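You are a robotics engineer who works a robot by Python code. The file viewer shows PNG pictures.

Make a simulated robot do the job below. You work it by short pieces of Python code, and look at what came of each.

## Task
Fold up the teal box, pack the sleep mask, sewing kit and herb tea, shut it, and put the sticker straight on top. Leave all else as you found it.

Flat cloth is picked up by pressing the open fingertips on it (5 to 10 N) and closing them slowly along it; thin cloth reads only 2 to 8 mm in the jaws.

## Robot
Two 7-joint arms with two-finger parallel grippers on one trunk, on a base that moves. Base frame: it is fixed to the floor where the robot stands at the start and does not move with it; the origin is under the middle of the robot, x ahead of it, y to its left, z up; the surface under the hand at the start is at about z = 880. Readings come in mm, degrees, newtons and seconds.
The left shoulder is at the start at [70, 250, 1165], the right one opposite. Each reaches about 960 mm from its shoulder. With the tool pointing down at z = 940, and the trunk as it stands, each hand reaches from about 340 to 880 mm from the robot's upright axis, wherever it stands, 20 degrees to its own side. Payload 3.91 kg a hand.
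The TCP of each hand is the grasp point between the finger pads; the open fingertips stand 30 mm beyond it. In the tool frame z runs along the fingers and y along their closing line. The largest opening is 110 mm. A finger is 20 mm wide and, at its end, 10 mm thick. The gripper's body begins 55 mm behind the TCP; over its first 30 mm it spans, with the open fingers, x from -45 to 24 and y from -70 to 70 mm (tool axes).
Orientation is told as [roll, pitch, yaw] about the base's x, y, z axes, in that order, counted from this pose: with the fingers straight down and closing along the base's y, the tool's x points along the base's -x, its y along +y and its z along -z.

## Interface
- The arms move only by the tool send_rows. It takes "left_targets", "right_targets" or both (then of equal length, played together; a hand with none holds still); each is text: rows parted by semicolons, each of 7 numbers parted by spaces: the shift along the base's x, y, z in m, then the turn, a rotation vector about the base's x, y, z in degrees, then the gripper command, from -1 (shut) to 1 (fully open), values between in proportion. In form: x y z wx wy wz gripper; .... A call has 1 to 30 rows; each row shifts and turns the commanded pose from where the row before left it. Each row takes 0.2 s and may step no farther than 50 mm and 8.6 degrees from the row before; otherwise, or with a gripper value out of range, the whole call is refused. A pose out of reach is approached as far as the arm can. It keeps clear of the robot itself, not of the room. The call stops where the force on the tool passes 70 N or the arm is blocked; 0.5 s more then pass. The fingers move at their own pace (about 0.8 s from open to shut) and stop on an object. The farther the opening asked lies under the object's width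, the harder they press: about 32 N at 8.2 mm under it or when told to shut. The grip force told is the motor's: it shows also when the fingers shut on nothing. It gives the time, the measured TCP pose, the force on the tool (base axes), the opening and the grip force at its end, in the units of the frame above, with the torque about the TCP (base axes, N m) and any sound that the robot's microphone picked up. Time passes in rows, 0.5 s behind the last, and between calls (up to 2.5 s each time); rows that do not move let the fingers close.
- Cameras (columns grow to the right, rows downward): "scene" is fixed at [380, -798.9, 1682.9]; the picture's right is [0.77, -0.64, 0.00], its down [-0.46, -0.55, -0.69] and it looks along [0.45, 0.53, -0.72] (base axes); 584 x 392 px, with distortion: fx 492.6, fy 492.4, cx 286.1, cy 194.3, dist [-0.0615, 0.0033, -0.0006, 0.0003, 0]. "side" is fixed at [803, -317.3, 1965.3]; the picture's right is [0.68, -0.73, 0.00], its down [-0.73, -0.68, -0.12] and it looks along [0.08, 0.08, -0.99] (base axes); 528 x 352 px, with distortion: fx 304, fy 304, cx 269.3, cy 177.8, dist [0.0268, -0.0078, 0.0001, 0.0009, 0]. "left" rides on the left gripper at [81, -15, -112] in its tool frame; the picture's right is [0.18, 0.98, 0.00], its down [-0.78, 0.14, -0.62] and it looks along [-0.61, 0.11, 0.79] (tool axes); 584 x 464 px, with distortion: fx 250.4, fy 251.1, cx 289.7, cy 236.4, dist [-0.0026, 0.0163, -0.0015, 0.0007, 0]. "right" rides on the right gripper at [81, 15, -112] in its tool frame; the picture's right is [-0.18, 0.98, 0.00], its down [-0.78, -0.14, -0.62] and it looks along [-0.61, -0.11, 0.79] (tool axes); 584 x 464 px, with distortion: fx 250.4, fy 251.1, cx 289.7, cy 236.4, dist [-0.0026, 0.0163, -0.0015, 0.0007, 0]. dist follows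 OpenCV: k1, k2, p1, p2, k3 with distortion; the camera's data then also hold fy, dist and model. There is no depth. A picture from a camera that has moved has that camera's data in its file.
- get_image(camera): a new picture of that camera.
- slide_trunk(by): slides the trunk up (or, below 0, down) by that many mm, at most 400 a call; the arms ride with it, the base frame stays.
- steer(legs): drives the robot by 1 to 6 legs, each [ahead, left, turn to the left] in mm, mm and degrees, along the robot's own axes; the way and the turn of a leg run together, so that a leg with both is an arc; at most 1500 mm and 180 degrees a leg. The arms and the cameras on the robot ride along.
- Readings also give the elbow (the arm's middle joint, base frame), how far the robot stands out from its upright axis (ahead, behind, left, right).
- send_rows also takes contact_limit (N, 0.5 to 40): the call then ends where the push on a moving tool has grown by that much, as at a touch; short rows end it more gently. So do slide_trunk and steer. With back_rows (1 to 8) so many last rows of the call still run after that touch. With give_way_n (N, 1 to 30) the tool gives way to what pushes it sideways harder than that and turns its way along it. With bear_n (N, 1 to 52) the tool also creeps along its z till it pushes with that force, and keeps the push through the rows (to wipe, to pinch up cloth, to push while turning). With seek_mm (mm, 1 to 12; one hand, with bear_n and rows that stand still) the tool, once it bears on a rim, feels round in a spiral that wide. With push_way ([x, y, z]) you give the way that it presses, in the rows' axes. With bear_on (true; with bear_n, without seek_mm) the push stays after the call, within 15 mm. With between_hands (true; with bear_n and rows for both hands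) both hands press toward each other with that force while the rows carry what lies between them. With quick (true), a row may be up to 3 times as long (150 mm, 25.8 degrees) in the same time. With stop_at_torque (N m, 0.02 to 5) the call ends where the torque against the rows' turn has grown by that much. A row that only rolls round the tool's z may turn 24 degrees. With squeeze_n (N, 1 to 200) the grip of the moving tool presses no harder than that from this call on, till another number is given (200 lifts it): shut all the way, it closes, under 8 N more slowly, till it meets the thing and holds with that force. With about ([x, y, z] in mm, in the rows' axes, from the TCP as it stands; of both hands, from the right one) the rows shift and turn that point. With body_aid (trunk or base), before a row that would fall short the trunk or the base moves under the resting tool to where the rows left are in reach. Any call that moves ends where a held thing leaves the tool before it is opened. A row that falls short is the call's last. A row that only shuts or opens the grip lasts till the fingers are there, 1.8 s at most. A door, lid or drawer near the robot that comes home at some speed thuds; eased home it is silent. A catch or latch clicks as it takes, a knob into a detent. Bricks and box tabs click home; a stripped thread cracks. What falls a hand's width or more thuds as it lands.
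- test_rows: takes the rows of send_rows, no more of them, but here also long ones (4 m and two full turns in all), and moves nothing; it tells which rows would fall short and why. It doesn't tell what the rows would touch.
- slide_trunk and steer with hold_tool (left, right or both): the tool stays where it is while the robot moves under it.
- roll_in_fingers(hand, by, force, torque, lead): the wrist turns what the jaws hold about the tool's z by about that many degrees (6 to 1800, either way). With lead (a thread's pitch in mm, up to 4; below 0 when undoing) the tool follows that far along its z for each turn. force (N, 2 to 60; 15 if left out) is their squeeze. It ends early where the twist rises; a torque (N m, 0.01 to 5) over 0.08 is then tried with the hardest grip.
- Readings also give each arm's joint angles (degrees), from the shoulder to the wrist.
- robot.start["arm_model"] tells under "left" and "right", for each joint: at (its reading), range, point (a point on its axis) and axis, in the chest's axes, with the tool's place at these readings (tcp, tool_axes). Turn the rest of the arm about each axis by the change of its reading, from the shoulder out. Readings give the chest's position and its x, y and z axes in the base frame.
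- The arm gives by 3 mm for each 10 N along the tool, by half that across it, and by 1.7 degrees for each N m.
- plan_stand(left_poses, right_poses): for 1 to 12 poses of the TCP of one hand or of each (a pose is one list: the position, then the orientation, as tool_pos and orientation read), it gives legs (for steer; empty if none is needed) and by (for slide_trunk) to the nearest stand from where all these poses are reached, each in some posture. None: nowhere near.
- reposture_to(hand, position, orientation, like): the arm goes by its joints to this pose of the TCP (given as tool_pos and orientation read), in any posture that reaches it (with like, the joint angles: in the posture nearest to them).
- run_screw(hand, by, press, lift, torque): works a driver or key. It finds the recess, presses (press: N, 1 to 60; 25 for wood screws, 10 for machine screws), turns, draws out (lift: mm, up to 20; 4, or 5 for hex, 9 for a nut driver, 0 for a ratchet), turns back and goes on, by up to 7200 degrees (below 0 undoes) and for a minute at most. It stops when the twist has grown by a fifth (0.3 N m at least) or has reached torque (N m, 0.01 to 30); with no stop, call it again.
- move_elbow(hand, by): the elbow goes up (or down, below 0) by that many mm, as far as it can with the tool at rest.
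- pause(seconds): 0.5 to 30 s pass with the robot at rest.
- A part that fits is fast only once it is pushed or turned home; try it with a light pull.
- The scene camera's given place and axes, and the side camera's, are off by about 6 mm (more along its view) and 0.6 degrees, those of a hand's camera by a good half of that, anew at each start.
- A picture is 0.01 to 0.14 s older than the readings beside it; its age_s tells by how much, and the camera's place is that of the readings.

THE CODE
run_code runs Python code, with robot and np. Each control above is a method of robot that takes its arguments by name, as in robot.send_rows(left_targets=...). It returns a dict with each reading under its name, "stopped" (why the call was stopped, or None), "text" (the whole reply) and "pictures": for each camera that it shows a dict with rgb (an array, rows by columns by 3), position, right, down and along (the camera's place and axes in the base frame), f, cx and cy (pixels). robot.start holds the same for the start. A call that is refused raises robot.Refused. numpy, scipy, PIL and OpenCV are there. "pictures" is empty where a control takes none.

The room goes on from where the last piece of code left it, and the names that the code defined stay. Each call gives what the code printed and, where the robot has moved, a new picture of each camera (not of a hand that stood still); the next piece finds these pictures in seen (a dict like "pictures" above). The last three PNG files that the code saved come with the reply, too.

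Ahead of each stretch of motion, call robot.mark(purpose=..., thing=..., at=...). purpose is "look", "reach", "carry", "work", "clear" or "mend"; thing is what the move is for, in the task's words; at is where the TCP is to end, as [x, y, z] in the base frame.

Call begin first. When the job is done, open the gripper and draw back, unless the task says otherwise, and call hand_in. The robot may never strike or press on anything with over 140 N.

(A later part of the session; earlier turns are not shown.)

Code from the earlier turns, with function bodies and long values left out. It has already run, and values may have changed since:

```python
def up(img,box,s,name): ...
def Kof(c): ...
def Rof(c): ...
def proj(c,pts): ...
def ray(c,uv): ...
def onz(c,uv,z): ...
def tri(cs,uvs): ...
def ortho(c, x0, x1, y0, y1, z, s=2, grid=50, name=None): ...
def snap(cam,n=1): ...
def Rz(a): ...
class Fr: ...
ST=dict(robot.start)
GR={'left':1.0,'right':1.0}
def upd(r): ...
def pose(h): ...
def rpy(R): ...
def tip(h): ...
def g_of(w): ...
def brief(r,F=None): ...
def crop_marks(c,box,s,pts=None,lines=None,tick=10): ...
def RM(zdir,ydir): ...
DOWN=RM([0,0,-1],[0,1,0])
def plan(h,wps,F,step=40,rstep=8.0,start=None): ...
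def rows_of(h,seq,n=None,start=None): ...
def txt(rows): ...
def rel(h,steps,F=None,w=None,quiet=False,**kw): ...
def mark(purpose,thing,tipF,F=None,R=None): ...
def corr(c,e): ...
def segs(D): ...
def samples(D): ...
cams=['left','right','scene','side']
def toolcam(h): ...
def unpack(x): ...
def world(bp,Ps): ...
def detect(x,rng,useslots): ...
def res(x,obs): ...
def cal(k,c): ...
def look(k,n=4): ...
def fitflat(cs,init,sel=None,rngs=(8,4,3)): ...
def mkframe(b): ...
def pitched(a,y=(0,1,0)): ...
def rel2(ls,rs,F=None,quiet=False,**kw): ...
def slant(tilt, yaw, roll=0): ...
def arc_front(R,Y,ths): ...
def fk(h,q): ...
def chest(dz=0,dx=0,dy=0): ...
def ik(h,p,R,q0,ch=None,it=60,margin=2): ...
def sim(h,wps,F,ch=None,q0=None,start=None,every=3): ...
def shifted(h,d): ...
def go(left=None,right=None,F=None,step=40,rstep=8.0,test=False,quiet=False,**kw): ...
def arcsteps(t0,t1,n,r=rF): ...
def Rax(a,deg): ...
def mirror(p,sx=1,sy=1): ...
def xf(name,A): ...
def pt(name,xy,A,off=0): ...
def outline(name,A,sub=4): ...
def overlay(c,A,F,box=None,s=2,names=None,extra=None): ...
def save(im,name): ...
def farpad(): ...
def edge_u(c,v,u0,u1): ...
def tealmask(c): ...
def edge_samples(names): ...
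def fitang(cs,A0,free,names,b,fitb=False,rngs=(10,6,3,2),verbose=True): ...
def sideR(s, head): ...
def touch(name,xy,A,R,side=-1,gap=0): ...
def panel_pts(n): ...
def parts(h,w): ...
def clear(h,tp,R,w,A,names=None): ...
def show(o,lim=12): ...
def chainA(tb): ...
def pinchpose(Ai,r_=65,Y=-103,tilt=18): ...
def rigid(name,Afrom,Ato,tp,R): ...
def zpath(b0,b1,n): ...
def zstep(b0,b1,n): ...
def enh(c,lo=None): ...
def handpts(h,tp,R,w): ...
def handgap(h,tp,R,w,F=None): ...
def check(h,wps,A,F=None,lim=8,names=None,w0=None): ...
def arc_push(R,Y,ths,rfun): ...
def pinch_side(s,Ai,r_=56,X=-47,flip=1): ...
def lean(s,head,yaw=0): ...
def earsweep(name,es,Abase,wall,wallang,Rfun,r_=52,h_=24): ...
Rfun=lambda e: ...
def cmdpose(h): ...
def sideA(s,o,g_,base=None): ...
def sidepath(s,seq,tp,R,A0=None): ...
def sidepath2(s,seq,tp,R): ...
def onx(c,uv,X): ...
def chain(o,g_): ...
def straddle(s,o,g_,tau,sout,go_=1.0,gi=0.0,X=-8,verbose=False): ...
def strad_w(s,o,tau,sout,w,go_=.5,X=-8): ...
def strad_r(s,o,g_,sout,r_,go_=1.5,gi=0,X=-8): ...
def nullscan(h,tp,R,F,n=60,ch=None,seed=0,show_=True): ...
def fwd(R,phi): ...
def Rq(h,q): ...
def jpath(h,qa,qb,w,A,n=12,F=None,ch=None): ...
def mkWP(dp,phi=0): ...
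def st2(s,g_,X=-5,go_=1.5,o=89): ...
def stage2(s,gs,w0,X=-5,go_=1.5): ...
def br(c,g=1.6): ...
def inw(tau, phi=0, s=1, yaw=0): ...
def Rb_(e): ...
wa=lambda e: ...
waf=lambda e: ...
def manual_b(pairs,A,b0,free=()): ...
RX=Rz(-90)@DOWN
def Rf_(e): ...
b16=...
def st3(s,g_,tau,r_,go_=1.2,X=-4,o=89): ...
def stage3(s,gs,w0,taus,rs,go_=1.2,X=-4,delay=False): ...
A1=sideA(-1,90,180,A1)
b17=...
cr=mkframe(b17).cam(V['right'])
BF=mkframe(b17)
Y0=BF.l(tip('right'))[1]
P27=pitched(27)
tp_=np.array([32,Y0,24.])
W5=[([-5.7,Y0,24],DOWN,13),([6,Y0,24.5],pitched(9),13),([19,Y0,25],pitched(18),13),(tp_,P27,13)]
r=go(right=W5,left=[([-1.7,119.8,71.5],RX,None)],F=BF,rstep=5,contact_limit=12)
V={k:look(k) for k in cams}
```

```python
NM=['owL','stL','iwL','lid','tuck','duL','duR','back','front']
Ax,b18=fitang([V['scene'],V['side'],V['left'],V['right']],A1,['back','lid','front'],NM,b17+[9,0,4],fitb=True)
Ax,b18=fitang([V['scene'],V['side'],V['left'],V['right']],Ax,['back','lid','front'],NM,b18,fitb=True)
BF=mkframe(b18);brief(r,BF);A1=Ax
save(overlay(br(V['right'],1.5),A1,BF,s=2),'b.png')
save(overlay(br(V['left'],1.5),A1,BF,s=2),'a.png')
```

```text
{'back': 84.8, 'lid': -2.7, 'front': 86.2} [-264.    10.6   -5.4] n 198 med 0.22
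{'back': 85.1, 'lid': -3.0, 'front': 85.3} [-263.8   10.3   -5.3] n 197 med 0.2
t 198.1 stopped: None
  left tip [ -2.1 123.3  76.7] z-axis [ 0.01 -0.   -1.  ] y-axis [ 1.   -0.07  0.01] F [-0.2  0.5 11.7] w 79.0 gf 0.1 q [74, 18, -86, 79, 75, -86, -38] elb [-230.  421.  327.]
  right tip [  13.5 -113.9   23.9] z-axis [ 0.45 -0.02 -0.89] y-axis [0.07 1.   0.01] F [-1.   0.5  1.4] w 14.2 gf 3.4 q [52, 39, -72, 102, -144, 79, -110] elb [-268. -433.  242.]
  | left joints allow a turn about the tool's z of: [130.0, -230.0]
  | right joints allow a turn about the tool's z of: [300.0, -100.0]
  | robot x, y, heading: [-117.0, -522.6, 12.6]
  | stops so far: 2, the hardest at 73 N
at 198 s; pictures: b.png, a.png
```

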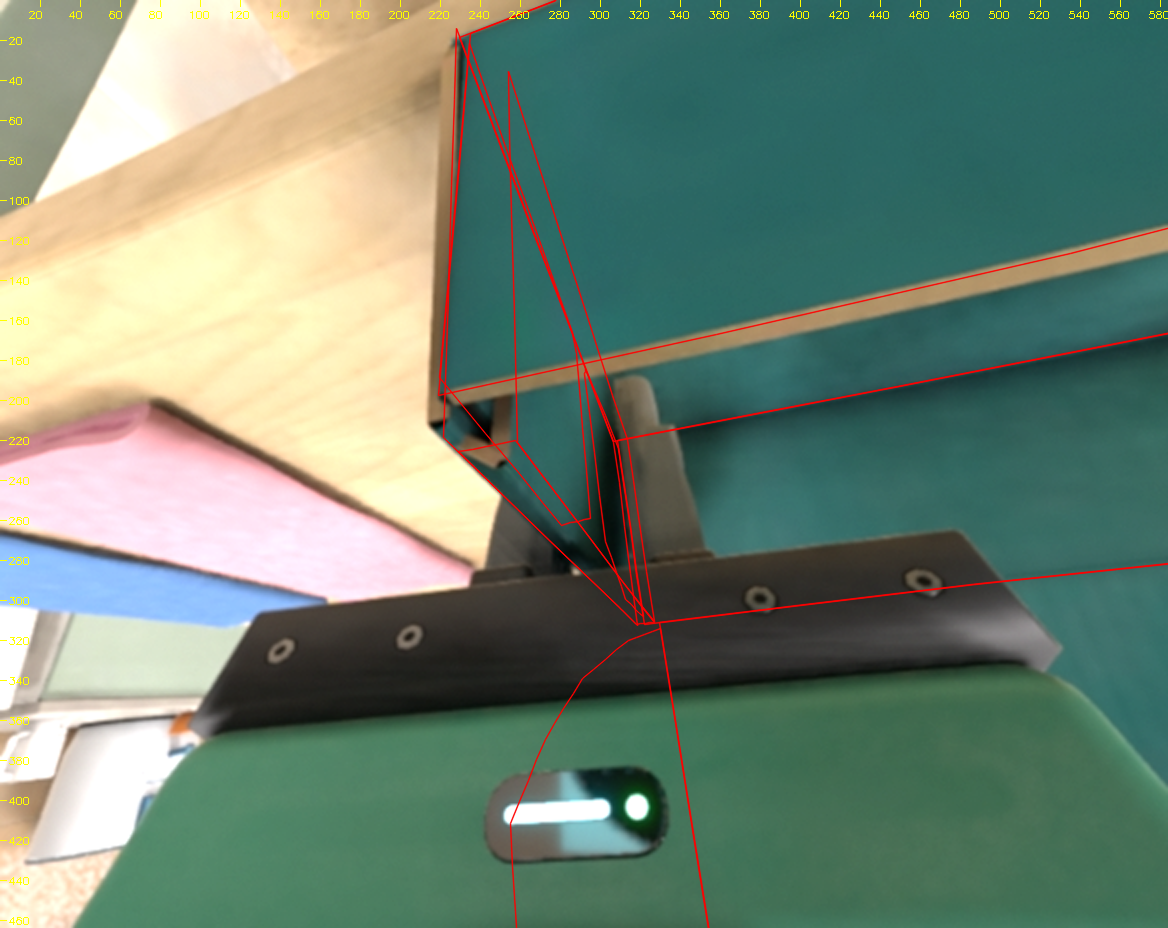

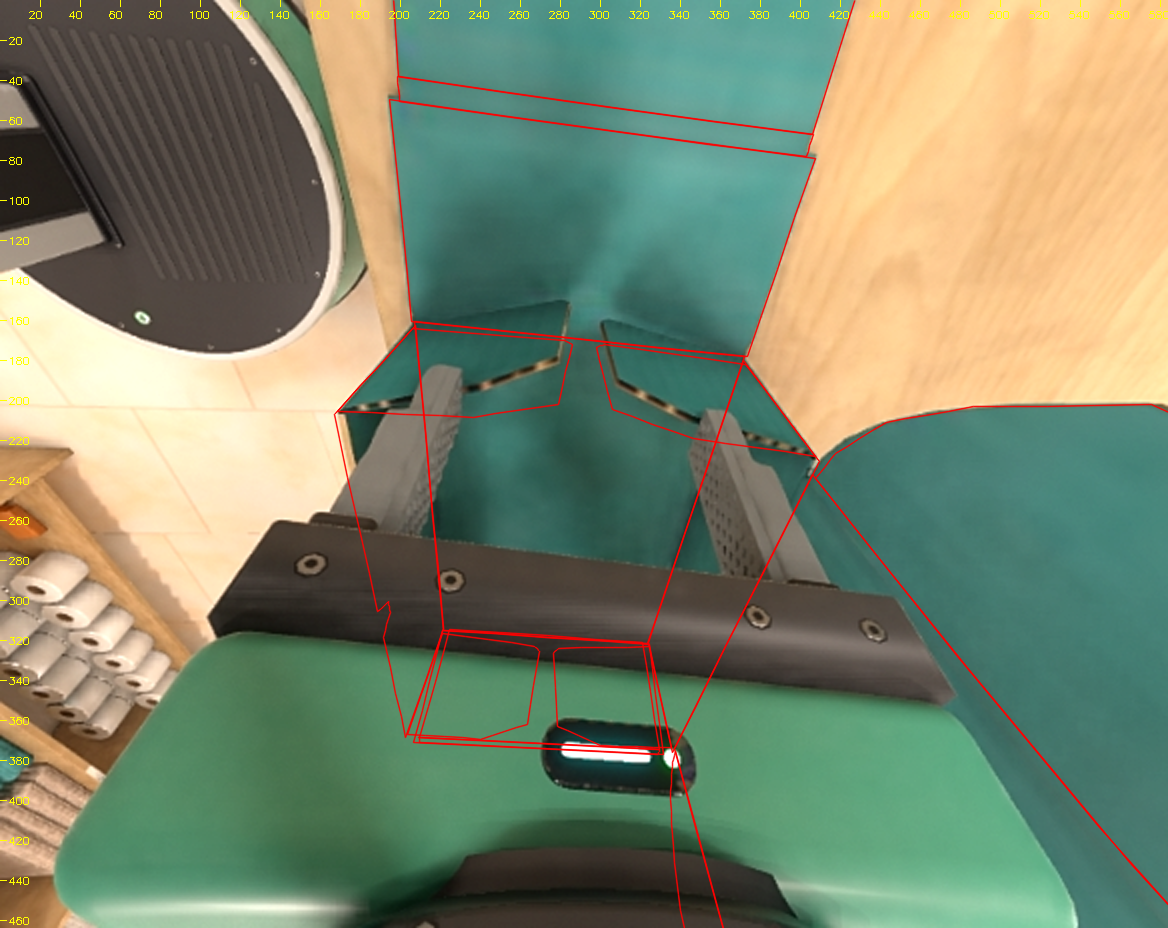

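```python
mark('work','teal box right inner wall (press its top)',[14,-115.2,12],BF,P27)
r=go(right=[([14,-115.0,23],P27,13.5),([14,-115.4,22],P27,0),([14,-115.4,21],P27,0)],F=BF,rstep=2.5,squeeze_n=8)
if not r['stopped']:
    r=go(right=[([14,-115.4,3],P27,0,2)],F=BF,contact_limit=25)
V={k:look(k) for k in cams}
save(crop_marks(br(V['right'],2),(190,150,350,310),6),'b.png')
```

```text
t 199.0 stopped: None
  left tip [ -2.2 123.3  76.7] z-axis [ 0.01 -0.   -1.  ] y-axis [ 1.   -0.07  0.01] F [ 0.4 -0.7 11.7] w 79.0 gf 0.0 q [74, 18, -86, 79, 75, -86, -38] elb [-230.  421.  327.]
  right tip [  14.9 -114.5   22.4] z-axis [ 0.46 -0.   -0.89] y-axis [ 0.  1. -0.] F [-0.5  3.4  3.8] w 9.4 gf 7.9 q [52, 40, -73, 103, -144, 77, -113] elb [-274. -436.  243.]
  | right joints allow a turn about the tool's z of: [310.0, -100.0]
  | robot x, y, heading: [-116.9, -522.6, 12.6]
  | stops so far: 2, the hardest at 73 N
t 201.4 stopped: None
  left tip [ -2.4 121.9  75.9] z-axis [ 0.  0. -1.] y-axis [ 1.   -0.07  0.  ] F [ 2.3  0.4 11.7] w 78.4 gf 0.0 q [74, 18, -86, 79, 75, -86, -38] elb [-229.  417.  326.]
  right tip [  11.6 -114.2   13.9] z-axis [ 0.44 -0.   -0.9 ] y-axis [ 0.01  1.   -0.  ] F [ 0.  -0.5 27.6] w 9.5 gf 8.6 q [52, 40, -73, 101, -143, 76, -114] elb [-269. -435.  240.]
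  | right joints allow a turn about the tool's z of: [310.0, -100.0]
  | robot x, y, heading: [-116.9, -522.7, 12.6]
  | stops so far: 2, the hardest at 73 N
at 202 s; pictures: scene, right, side, b.png
```

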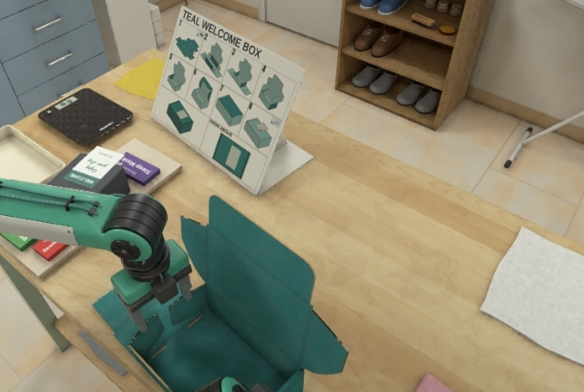

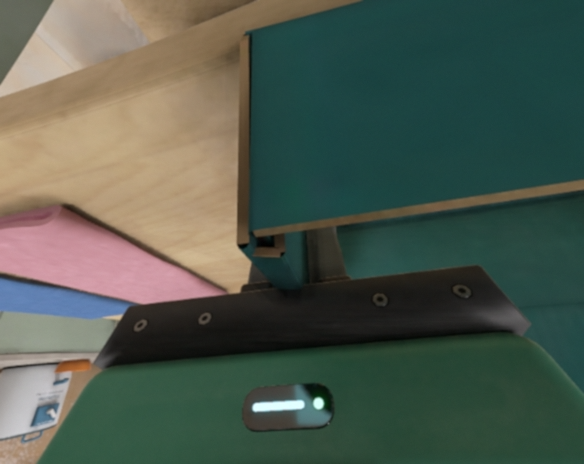

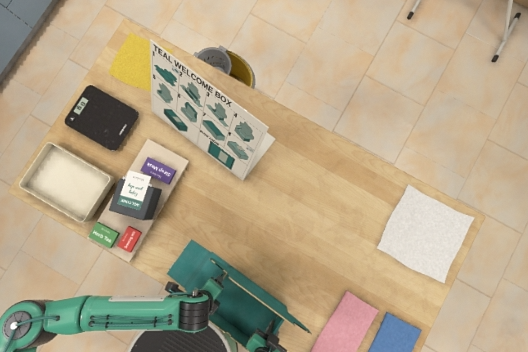

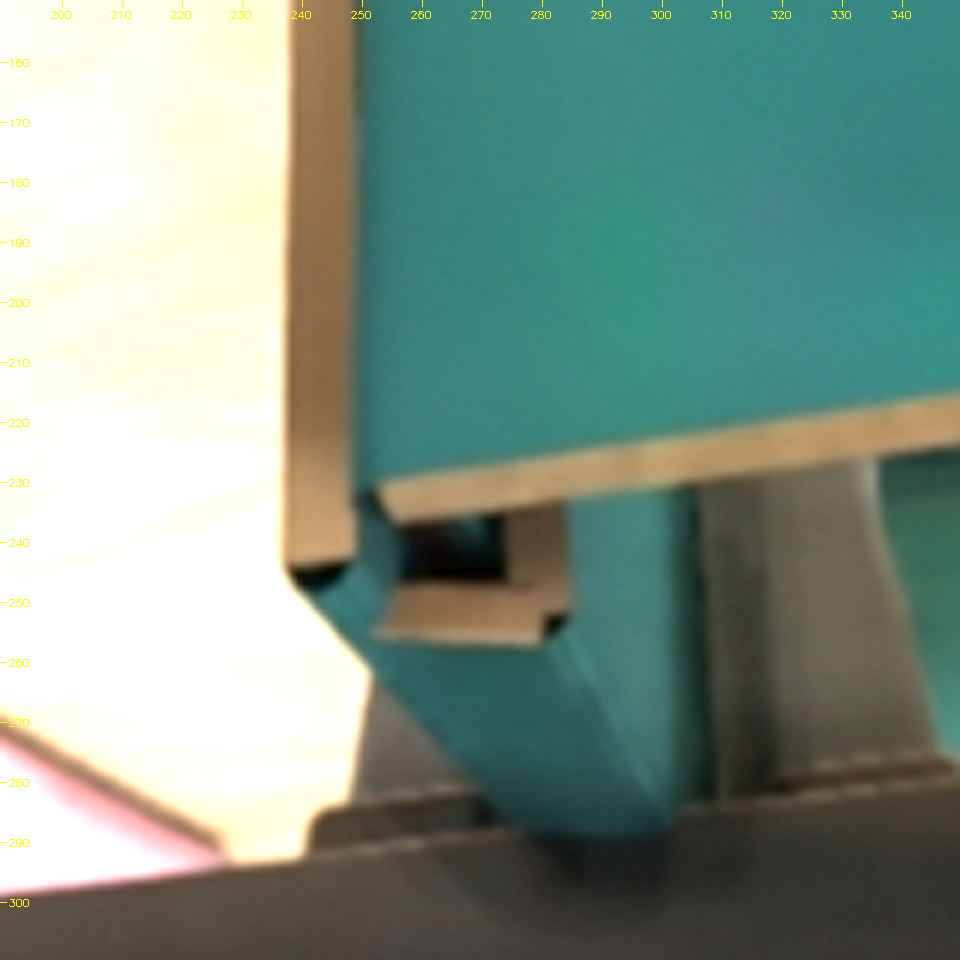

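```python
mark('work','teal box right inner wall (out against the ears, top down)',[12,-117.5,12],BF,P27)
# rows shift and turn the fingertip centre; a negative turn about X swings the tips outward
ab=list(30*pose('right')[1][:,2])
r=rel('right',[(0,0,3),(0,0,3),(0,-1.5,0,-1,0,0),(0,-1.5,0,-1,0,0),(0,-1.5,0,-.7,0,0),(0,0,0),(0,0,-3),(0,0,-3),(0,0,-2),(0,0,0),(0,0,0)],BF,w=0,squeeze_n=15,about=ab)
V={k:look(k) for k in cams}
save(crop_marks(br(V['right'],2),(190,150,350,310),6),'b.png')
```

```text
t 203.9 stopped: None
  left tip [ -2.4 122.4  75.9] z-axis [ 0.  0. -1.] y-axis [ 1.   -0.07  0.  ] F [ 3.4 -0.7 10.7] w 78.9 gf 0.1 q [74, 18, -86, 79, 75, -86, -38] elb [-229.  417.  326.]
  right tip [  12.7 -114.7   13.4] z-axis [ 0.44 -0.02 -0.9 ] y-axis [-0.    1.   -0.02] F [-1.5  4.3 29.4] w 9.3 gf 20.3 q [53, 40, -73, 101, -143, 77, -114] elb [-268. -432.  239.]
  | right joints allow a turn about the tool's z of: [310.0, -100.0]
  | robot x, y, heading: [-116.9, -522.7, 12.6]
  | stops so far: 2, the hardest at 73 N
at 204 s; pictures: scene, side, b.png
```

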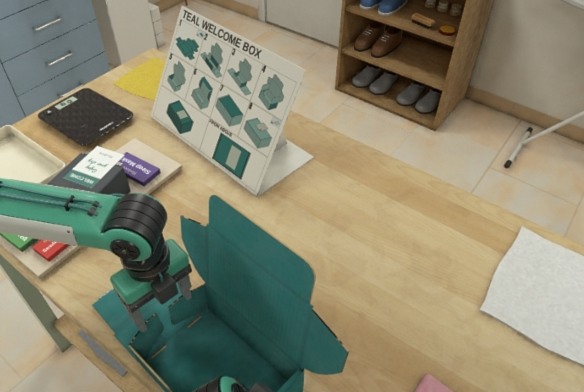

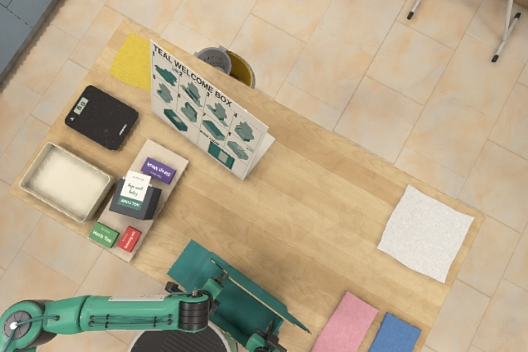

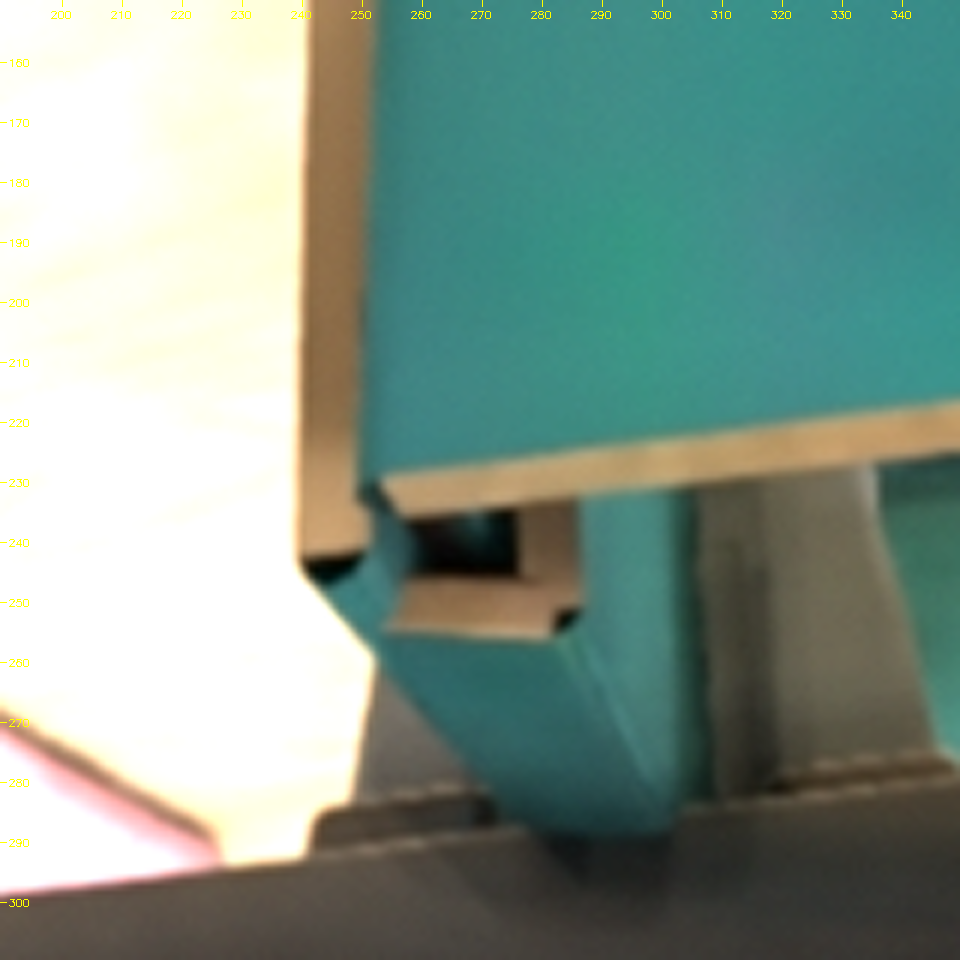

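```python
print(np.array(r['right_moment'])@BF.R, np.array(r['right_mean force'])@BF.R)
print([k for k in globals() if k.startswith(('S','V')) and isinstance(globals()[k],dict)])
save(crop_marks(br(V['right'],2),(200,10,420,300),4),'b.png')
save(overlay(br(V['left'],2.2),A1,BF,box=(150,140,450,300),s=4,names=['base']),'a.png')
```

```text
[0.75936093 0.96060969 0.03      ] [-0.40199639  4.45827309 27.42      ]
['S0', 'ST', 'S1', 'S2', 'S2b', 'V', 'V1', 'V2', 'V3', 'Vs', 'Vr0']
at 204 s; pictures: b.png, a.png
```

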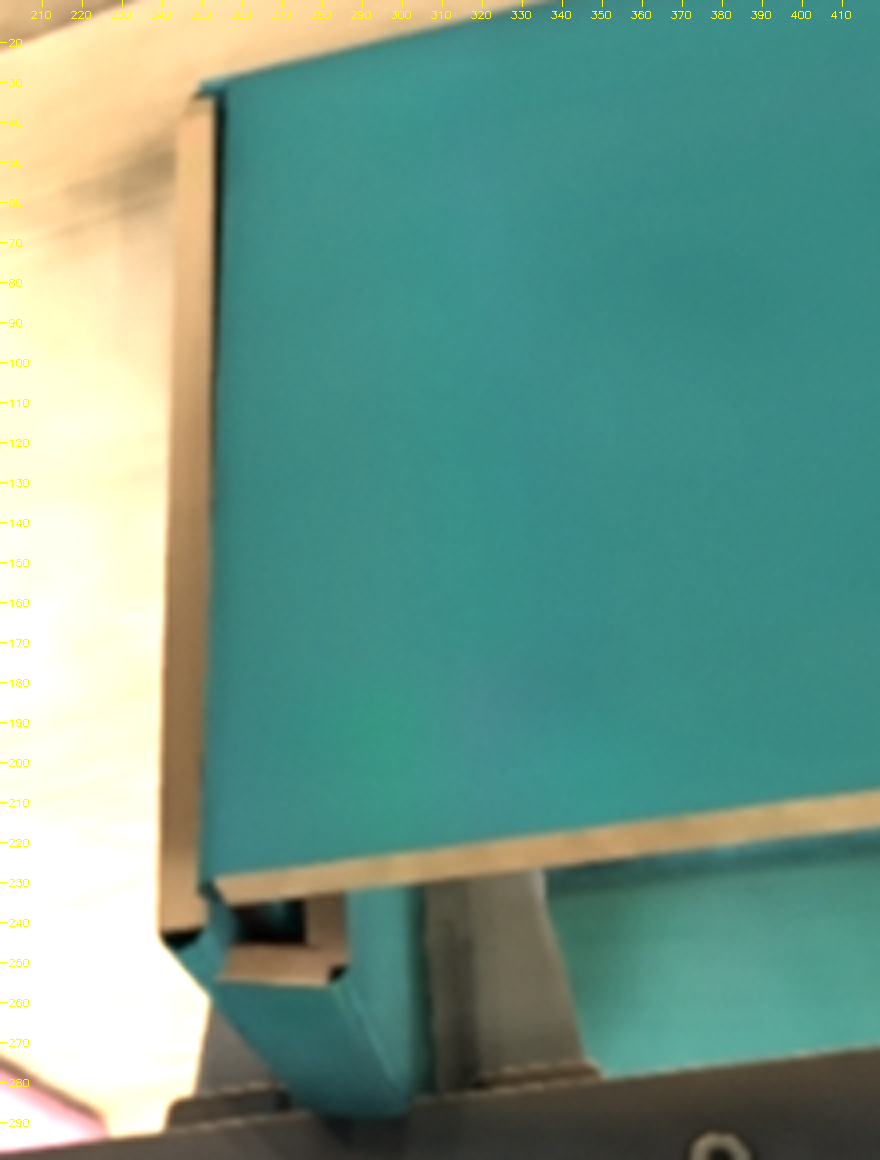

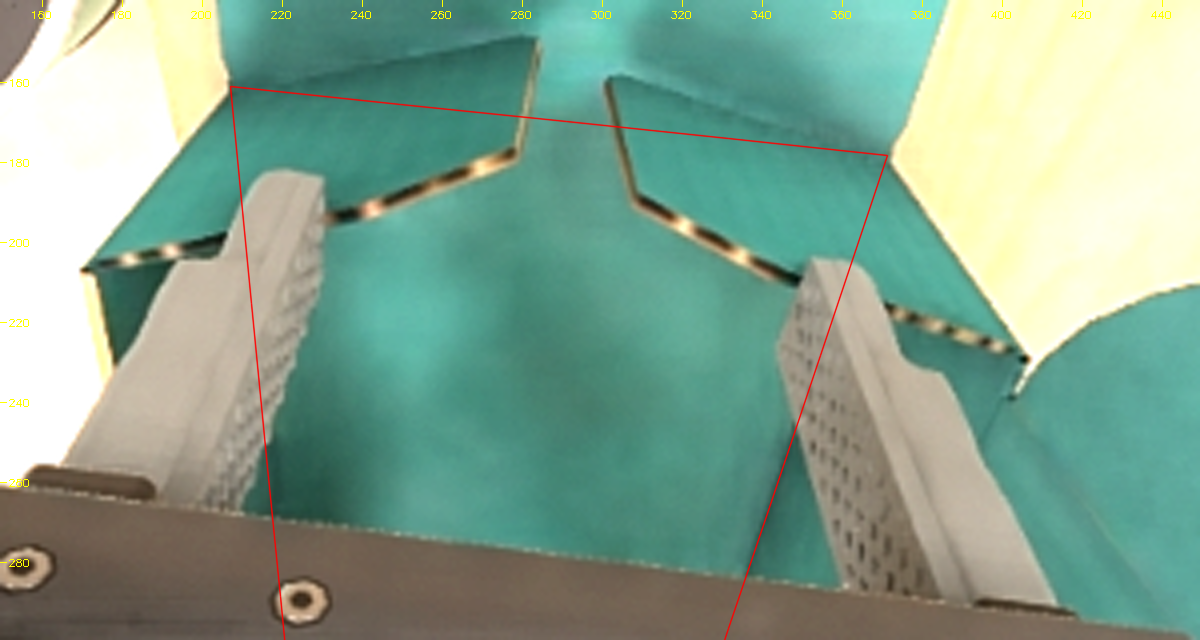

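```python
Ax,b19=fitang([V['scene'],V['side'],V['left'],V['right']],A1,['back','lid','front'],NM,b18,fitb=True)
BF=mkframe(b19);A1=Ax
cr=BF.cam(V['right']);print('cam',cr['position'].round(1))
p,R=pose('right')
for uv in[(300,286),(200,295),(400,274)]:
    d=R.T@ray(V['right'],uv)[0];o=R.T@(V['right']['position']-p);print('bar edge',(o+d*(-55-o[2])/d[2]).round(1))
for nm,uv,X in[('ow bottom',(248,34),-77.5),('ow top',(245,243),-77.5),('strip under outer',(258,246),-74),('strip top outer',(254,254.5),-74),('strip under inner',(276,246),-74),('strip top inner',(282,256),-74),('iw inner face top',(286.5,251),-73.5)]:
    print(nm,onx(cr,uv,X).round(1),onx(cr,uv,X+2).round(1))
for a in(84,86,88,90): print(a,proj(V['right'],BF.w(pt('front',[(-154.2,-114),(-154.2,-60)],dict(A1,front=a),off=-1.25))).round(1).tolist(),proj(V['right'],BF.w(pt('front',[(-154.2,-114)],dict(A1,front=a),off=1.25))).round(1).tolist())
print(proj(V['right'],BF.w([[-77.5,-117,1.2],[-77.5,-117,80.4],[-77.5,-117,78]])).round(1))
```

```text
{'back': 85.2, 'lid': -2.5, 'front': 86.3} [-264.    10.6   -5.5] n 197 med 0.21
cam [-119.7 -102.7   98.3]
bar edge [ 24.5   3.7 -55. ]
bar edge [ 25.8 -27.6 -55. ]
bar edge [ 24.5  32.7 -55. ]
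ow bottom [[ -77.5 -117.5    5.8]] [[ -75.5 -118.2    1.4]]
ow top [[ -77.5 -117.    78. ]] [[ -75.5 -117.6   77.1]]
strip under outer [[ -74.  -115.4   77.4]] [[ -72.  -115.9   76.5]]
strip top outer [[ -74.  -116.2   79.2]] [[ -72.  -116.8   78.3]]
strip under inner [[ -74.  -111.6   77.9]] [[ -72. -112.   77.]]
strip top inner [[ -74.  -110.5   80.2]] [[ -72.  -110.8   79.4]]
iw inner face top [[ -73.5 -109.6   79. ]] [[ -71.5 -109.9   78.2]]
84 [[246.7, 224.1], [651.4, 169.8]] [[251.2, 232.3]]
86 [[251.6, 233.0], [627.6, 184.9]] [[255.7, 239.9]]
88 [[256.1, 240.5], [607.2, 197.3]] [[259.7, 246.4]]
90 [[260.1, 246.8], [589.3, 207.6]] [[263.4, 251.7]]
[[249.5  25.6]
 [244.5 254.4]
 [244.8 242.8]]
at 204 s; pictures: none, as the robot has not moved
```

```python
mark('work','teal box left ears (hold walls upright)',BF.l(tip('left'))-[0,0,2],BF,RX)
rows=[]
for dz,w_ in[(-1,78.9),(-.7,75),(-.7,71),(-.6,67),(0,67),(0,67)]:
    rows.append(list(BF.R@np.array([.3,-.6,dz])/1000)+[0,0,0,g_of(w_)])
r=upd(robot.send_rows(left_targets=txt(rows)));GR['left']=g_of(67);brief(r,BF)
V={k:look(k) for k in cams}
save(crop_marks(br(V['right'],2),(190,150,350,310),6),'b.png')
Ax,bx=fitang([V['scene'],V['side'],V['left'],V['right']],dict(A1,front=88,back=88),['back','lid','front'],NM,b19,fitb=True)
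```

```text
t 205.3 stopped: None
  left tip [ -1.6 121.3  74.1] z-axis [ 0.  0. -1.] y-axis [ 1.   -0.07  0.  ] F [-2.6  2.8 13.2] w 66.5 gf 0.1 q [74, 17, -86, 78, 75, -86, -38] elb [-228.  413.  323.]
  right tip [  13.3 -114.9   13.4] z-axis [ 0.44 -0.02 -0.9 ] y-axis [-0.01  1.   -0.02] F [ 1.1  3.5 27.1] w 9.3 gf 20.6 q [53, 40, -73, 101, -143, 77, -114] elb [-266. -433.  239.]
  | left joints allow a turn about the tool's z of: [130.0, -230.0]
  | robot x, y, heading: [-117.0, -522.6, 12.6]
  | stops so far: 2, the hardest at 73 N
{'back': 88.0, 'lid': -1.7, 'front': 89.7} [-264.1    9.9   -5.5] n 205 med 0.18
at 205 s; pictures: scene, left, side, b.png
```

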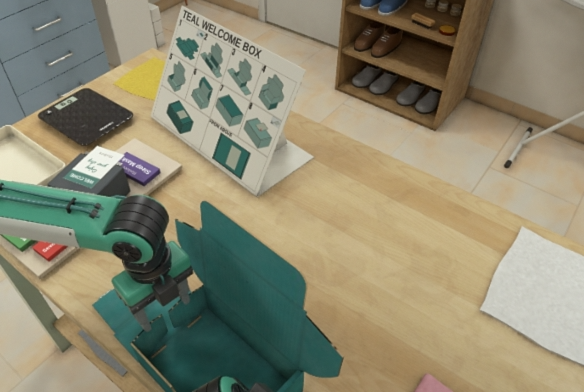

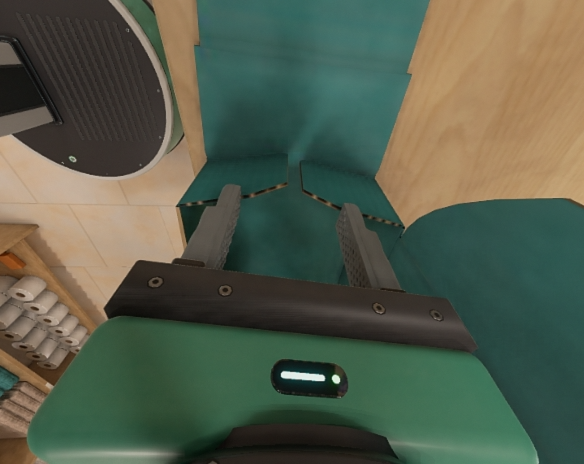

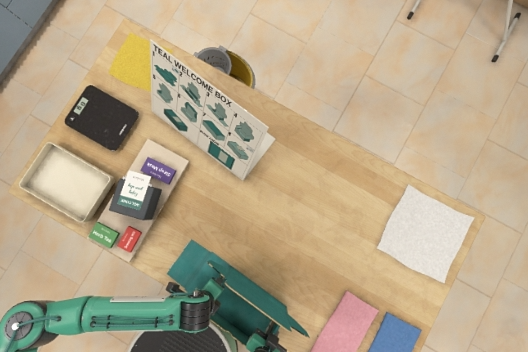

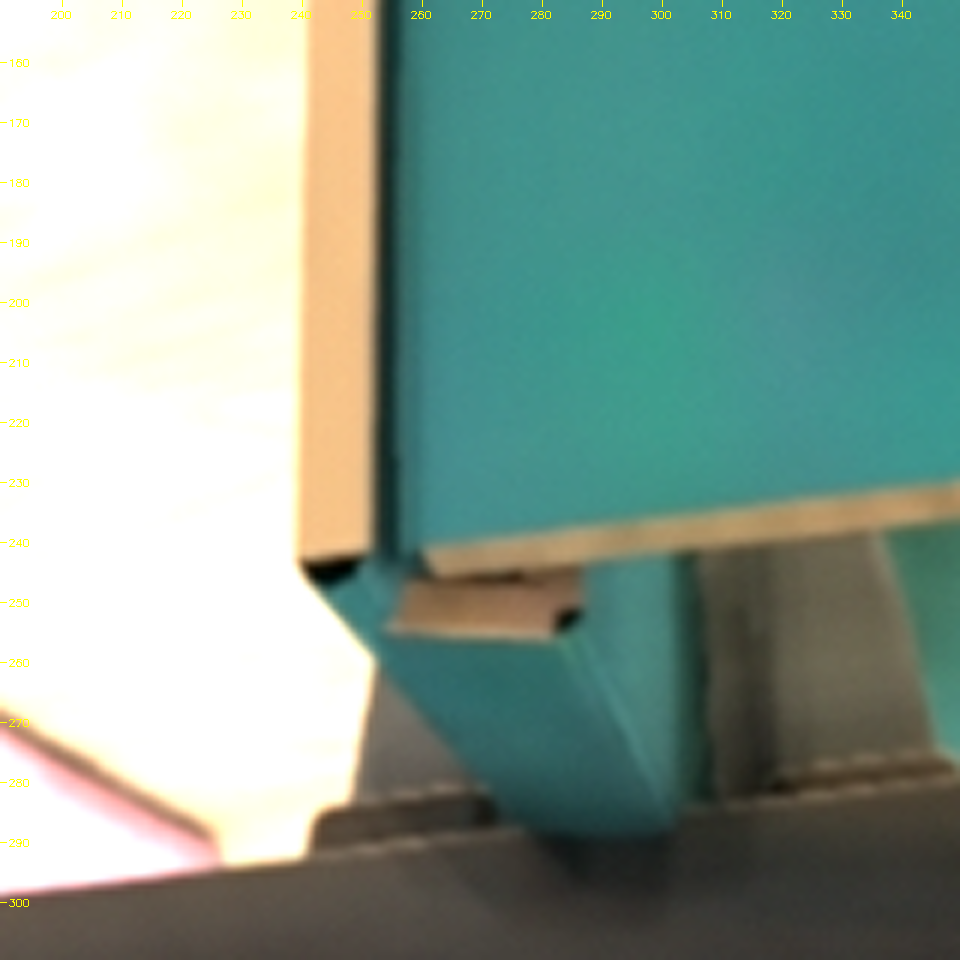

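```python
print(list(ST.keys()))
print(r['text'][-400:])
print(np.array(r['right_moment'])@BF.R)
for k in('S1','S2','S2b','V1','V2','V3','Vs'):
    d=globals()[k];print(k,list(d.keys())[:6])
```

```text
['stopped', 'text', 't', 'left_tool_pos', 'left_orientation', 'left_wrist_force', 'left_moment', 'left_width', 'left_grip_force', 'left_joint angles', 'left_elbow', 'right_tool_pos', 'right_orientation', 'right_wrist_force', 'right_moment', 'right_width', 'right_grip_force', 'right_joint angles', 'right_elbow', 'trunk travel left (down, up)', 'robot x, y, heading', 'stands out', 'chest position', 'chest axes', 'pictures', 'arm_model', "left joints allow a turn about the tool's z of", 'stopped in row 6 (left hand)', 'left_still pressing with', 'left_mean force', 'right_mean force', "right joints allow a turn about the tool's z of", 'right_still pressing with', 'stopped in row 7 (right hand)', 'stopped in row 8 (right hand)', 'stopped in row 6 (right hand)', 'stops so far', 'stopped in row 13 (right hand)', 'stopped in row 18 (left hand)', 'stopped in row 5 (left hand)']
right_elbow: [308.2, -928.9, 1119.3]
left joints allow a turn about the tool's z of: [130.0, -230.0]
trunk travel left (down, up): [-744.0, 196.0]
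robot x, y, heading: [-117.0, -522.6, 12.6]
stands out: [700.0, 290.0, 424.0, 569.0]
chest position: [-117.7, -517.7, 1309.4]
chest axes: [[0.9772, 0.2125, -0.0004], [-0.2125, 0.9772, -0.0008], [0.0002, 0.0009, 1.0]]
stops so far: 2, the hardest at 73 N
[0.7905534  0.99936245 0.12      ]
S1 ['scene', 'side', 'left', 'right']
S2 ['left']
S2b ['left']
V1 ['left', 'right', 'scene', 'side']
V2 ['left', 'right', 'scene', 'side']
V3 ['left', 'right', 'scene', 'side']
Vs ['position', 'right', 'down', 'along', 'f', 'cx']
at 205 s; pictures: none, as the robot has not moved
```

```python
BF=mkframe(bx);A1=Ax
mark('work','teal box right inner wall (top down)',BF.l(tip('right'))-[0,0,2],BF,P27)
r=rel('right',[(0,0,0),(0,0,-2),(0,0,-2),(0,0,-2),(0,0,-1.5),(0,0,0),(0,0,0)],BF,w=0,squeeze_n=10)
print(np.array(r['right_moment'])@BF.R)
V={k:look(k) for k in cams}
save(crop_marks(br(V['right'],2),(190,150,350,310),6),'b.png')
```

```text
t 206.8 stopped: None
  left tip [ -1.7 121.9  74. ] z-axis [ 0.  0. -1.] y-axis [ 1.   -0.07  0.  ] F [-0.7  2.2 13.4] w 66.5 gf 0.0 q [74, 17, -86, 78, 75, -86, -39] elb [-226.  413.  324.]
  right tip [  13.4 -114.2   13.2] z-axis [ 0.44 -0.01 -0.9 ] y-axis [-0.01  1.   -0.02] F [-0.6  0.9 40.7] w 9.3 gf 20.2 q [53, 40, -73, 101, -143, 76, -114] elb [-270. -433.  239.]
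  | right joints allow a turn about the tool's z of: [310.0, -100.0]
  | robot x, y, heading: [-116.9, -522.7, 12.6]
  | stops so far: 2, the hardest at 73 N
[0.77085682 1.16304762 0.08      ]
at 207 s; pictures: scene, side, b.png
```

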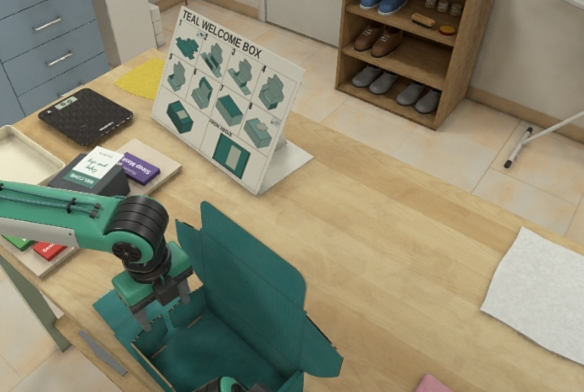

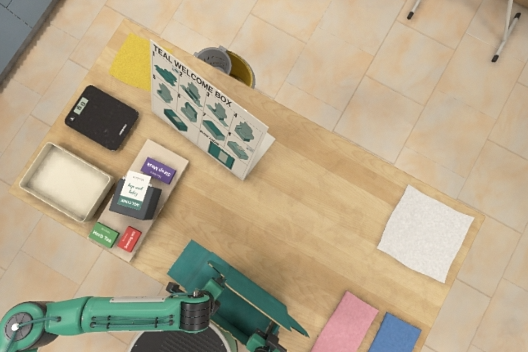

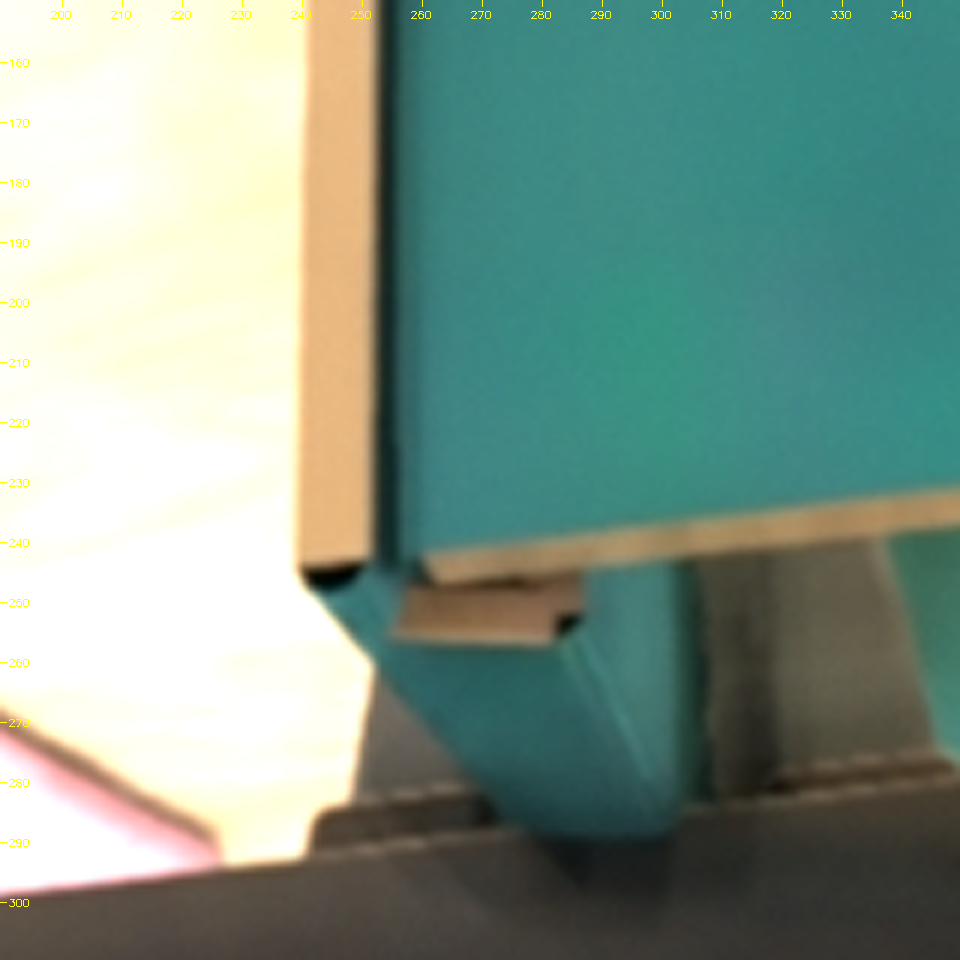

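```python
r=rel('right',[(0,0,0)]*4,BF,w=13.5)
print(np.array(r['right_moment'])@BF.R)
V={k:look(k) for k in cams}
save(crop_marks(br(V['right'],2),(190,150,350,310),6),'b.png')
```

```text
t 208.3 stopped: None
  left tip [  0.  118.8  73.9] z-axis [ 0. -0. -1.] y-axis [ 1.   -0.07  0.  ] F [-1.1  2.  13. ] w 66.3 gf 0.1 q [74, 17, -86, 78, 75, -86, -38] elb [-228.  413.  324.]
  right tip [  12.8 -114.8   13.6] z-axis [ 0.42 -0.01 -0.91] y-axis [-0.    1.   -0.01] F [ 0.7 -0.2  2.2] w 13.2 gf 0.1 q [53, 40, -73, 101, -141, 77, -114] elb [-265. -433.  242.]
  | right hand out of reach, approached as far as the arm can: row 1 (row 1: the arm can't take that pose from this posture; short by 0.0 mm and 3.0 degrees)
  | right joints allow a turn about the tool's z of: [310.0, -90.0]
  | robot x, y, heading: [-116.9, -522.7, 12.6]
  | stops so far: 2, the hardest at 73 N
[0.04844853 0.14509562 0.04      ]
at 208 s; pictures: scene, right, side, b.png
```

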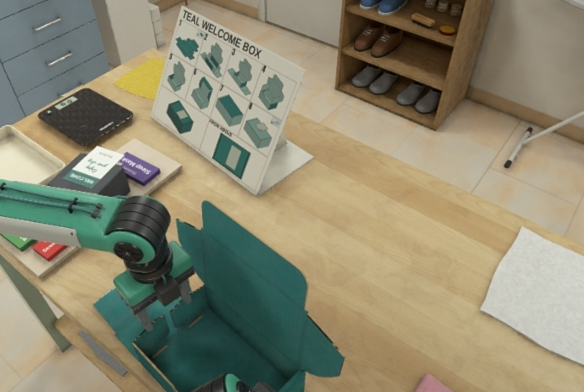

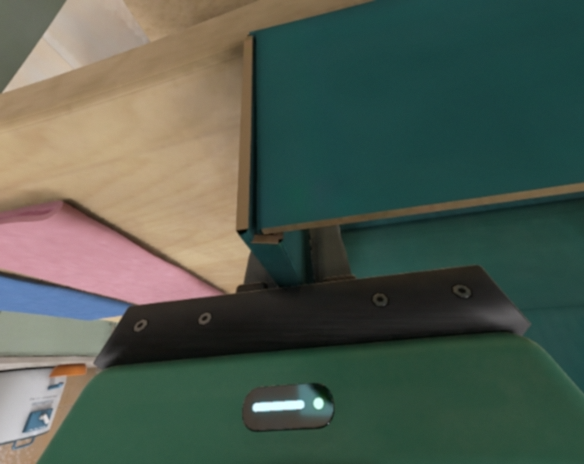

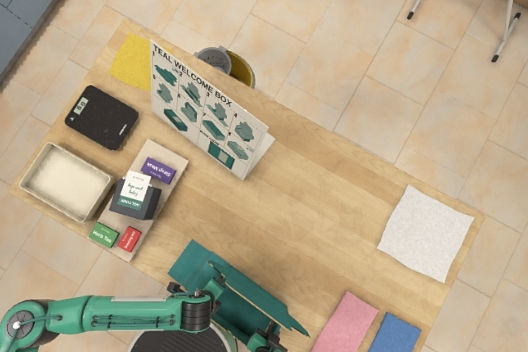

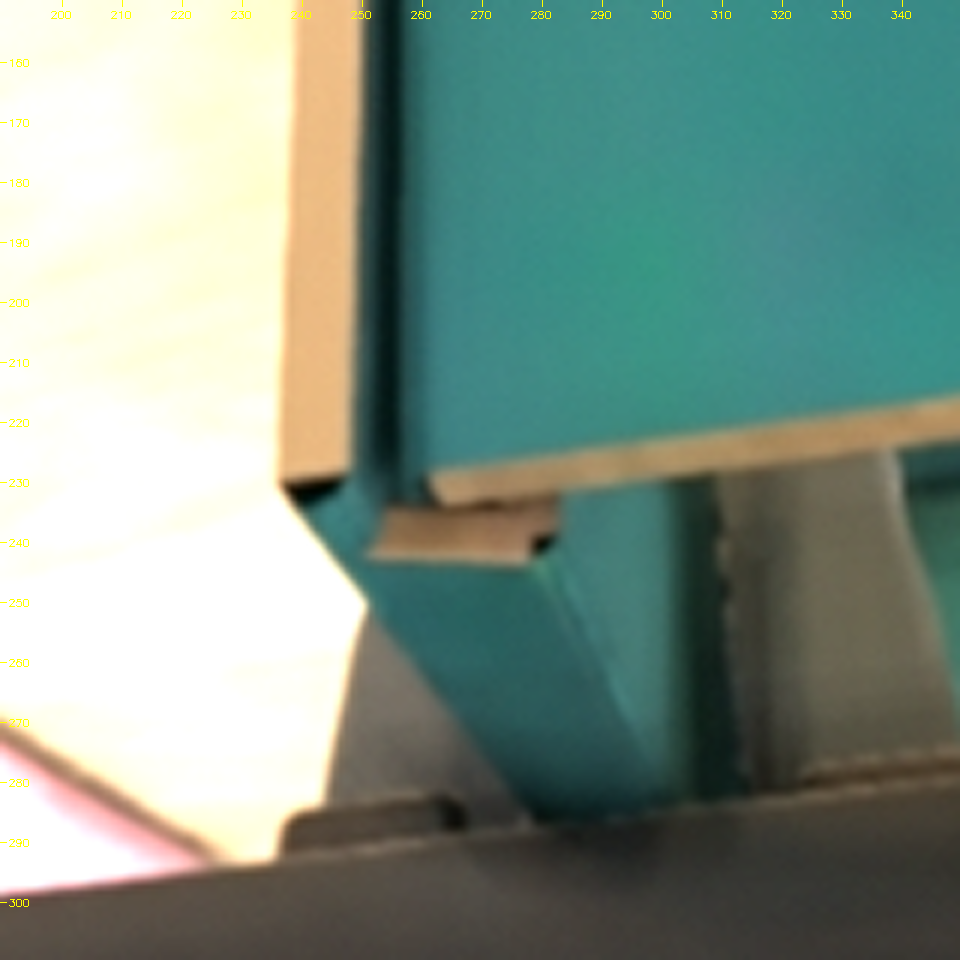

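```python
W6=[([12.8,-114.8,16],pitched(24),34),([8,-108,30],pitched(12),44),([5,-103,40],pitched(0),44)]
mark('look','teal box right tabs',W6[-1][0],BF,DOWN)
r=go(right=W6,F=BF,squeeze_n=200)
V={k:look(k) for k in cams};V['right']=look('right',10)
save(crop_marks(br(V['right'],2.2),(190,40,350,290),4),'b.png')
```

```text
t 209.8 stopped: None
  left tip [ -0.  119.   73.9] z-axis [ 0.  0. -1.] y-axis [ 1.   -0.07  0.  ] F [-0.7  2.  13.6] w 66.3 gf 0.1 q [74, 17, -86, 78, 75, -86, -38] elb [-225.  414.  324.]
  right tip [   5.9 -106.5   19.4] z-axis [ 0.01 -0.   -1.  ] y-axis [-0.  1. -0.] F [ 0.5 -0.2  0.3] w 44.0 gf 0.1 q [59, 34, -71, 86, -116, 89, -126] elb [-235. -392.  255.]
  | right joints allow a turn about the tool's z of: [330.0, -50.0]
  | robot x, y, heading: [-116.9, -522.7, 12.6]
  | stops so far: 2, the hardest at 73 N
at 210 s; pictures: scene, right, side, b.png
```

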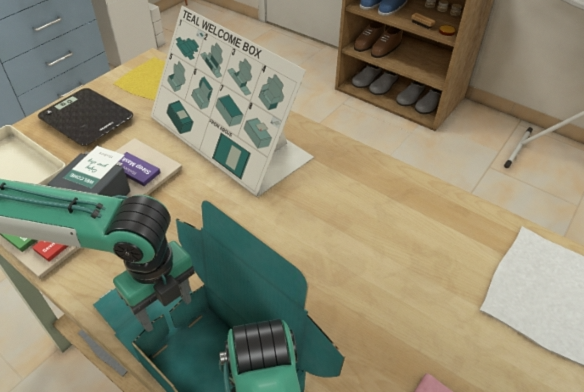

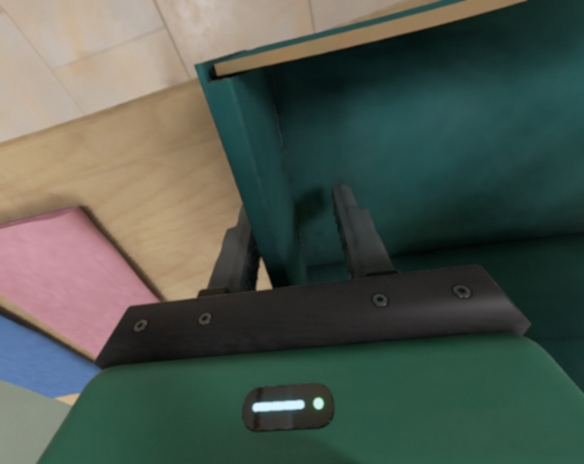

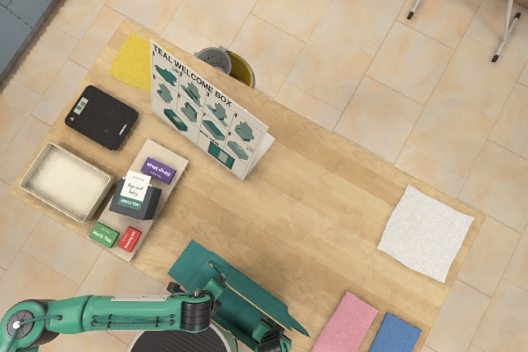

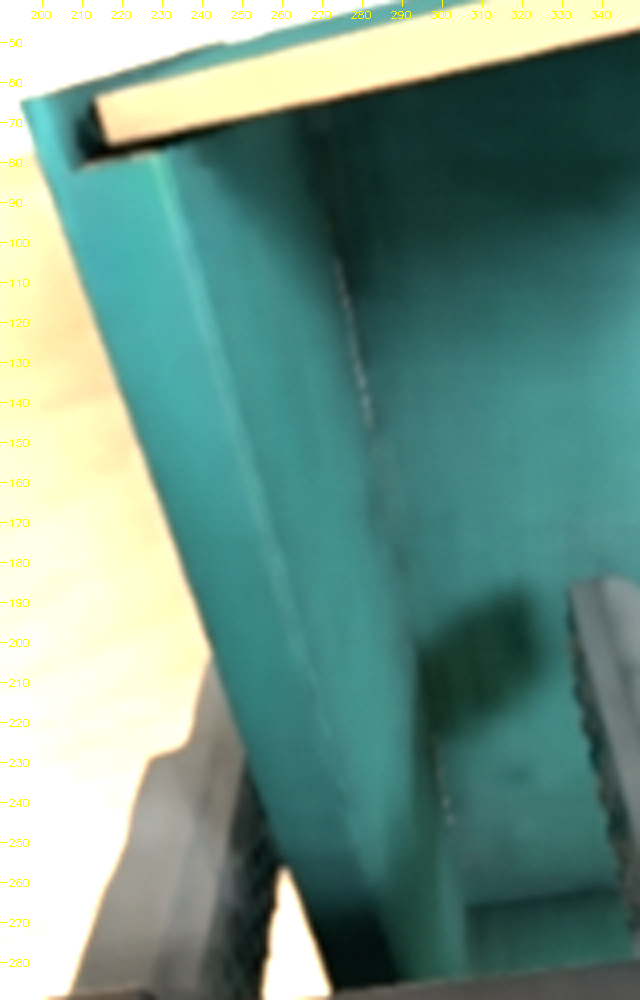

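```python
W7=[([5.9,-100,19.4],DOWN,72),([8,-85,19.4],DOWN,108),([12,-70,19.4],DOWN,108)]
print(handgap('right',np.array(W7[-1][0]),DOWN,108))
mark('look','teal box right tabs',W7[-1][0],BF,DOWN)
r=go(right=W7,F=BF,step=12)
V={k:look(k) for k in cams};V['right']=look('right',16)
save(crop_marks(br(V['right'],2.5),(160,70,300,290),5),'b.png')
print(proj(V['right'],BF.w([[-57,-110.3,2.5],[-23,-110.3,2.5],[23,-110.3,2.5],[57,-110.3,2.5]])).round(1))
```

```text
67
t 211.3 stopped: None
  left tip [ -0.  119.   73.9] z-axis [ 0.  0. -1.] y-axis [ 1.   -0.07  0.  ] F [-0.2  2.  13.6] w 66.3 gf 0.1 q [74, 17, -86, 78, 75, -86, -38] elb [-225.  414.  324.]
  right tip [ 11.  -68.5  18.8] z-axis [ 0. -0. -1.] y-axis [ 0.01  1.   -0.  ] F [-0.6 -0.6  0.2] w 108.6 gf 0.0 q [60, 29, -72, 83, -117, 89, -124] elb [-220. -364.  251.]
  | right joints allow a turn about the tool's z of: [320.0, -50.0]
  | robot x, y, heading: [-116.9, -522.7, 12.6]
  | stops so far: 2, the hardest at 73 N
[[197.1  89.7]
 [220.3 152.4]
 [242.9 214. ]
 [255.6 248.5]]
at 211 s; pictures: scene, right, side, b.png
```

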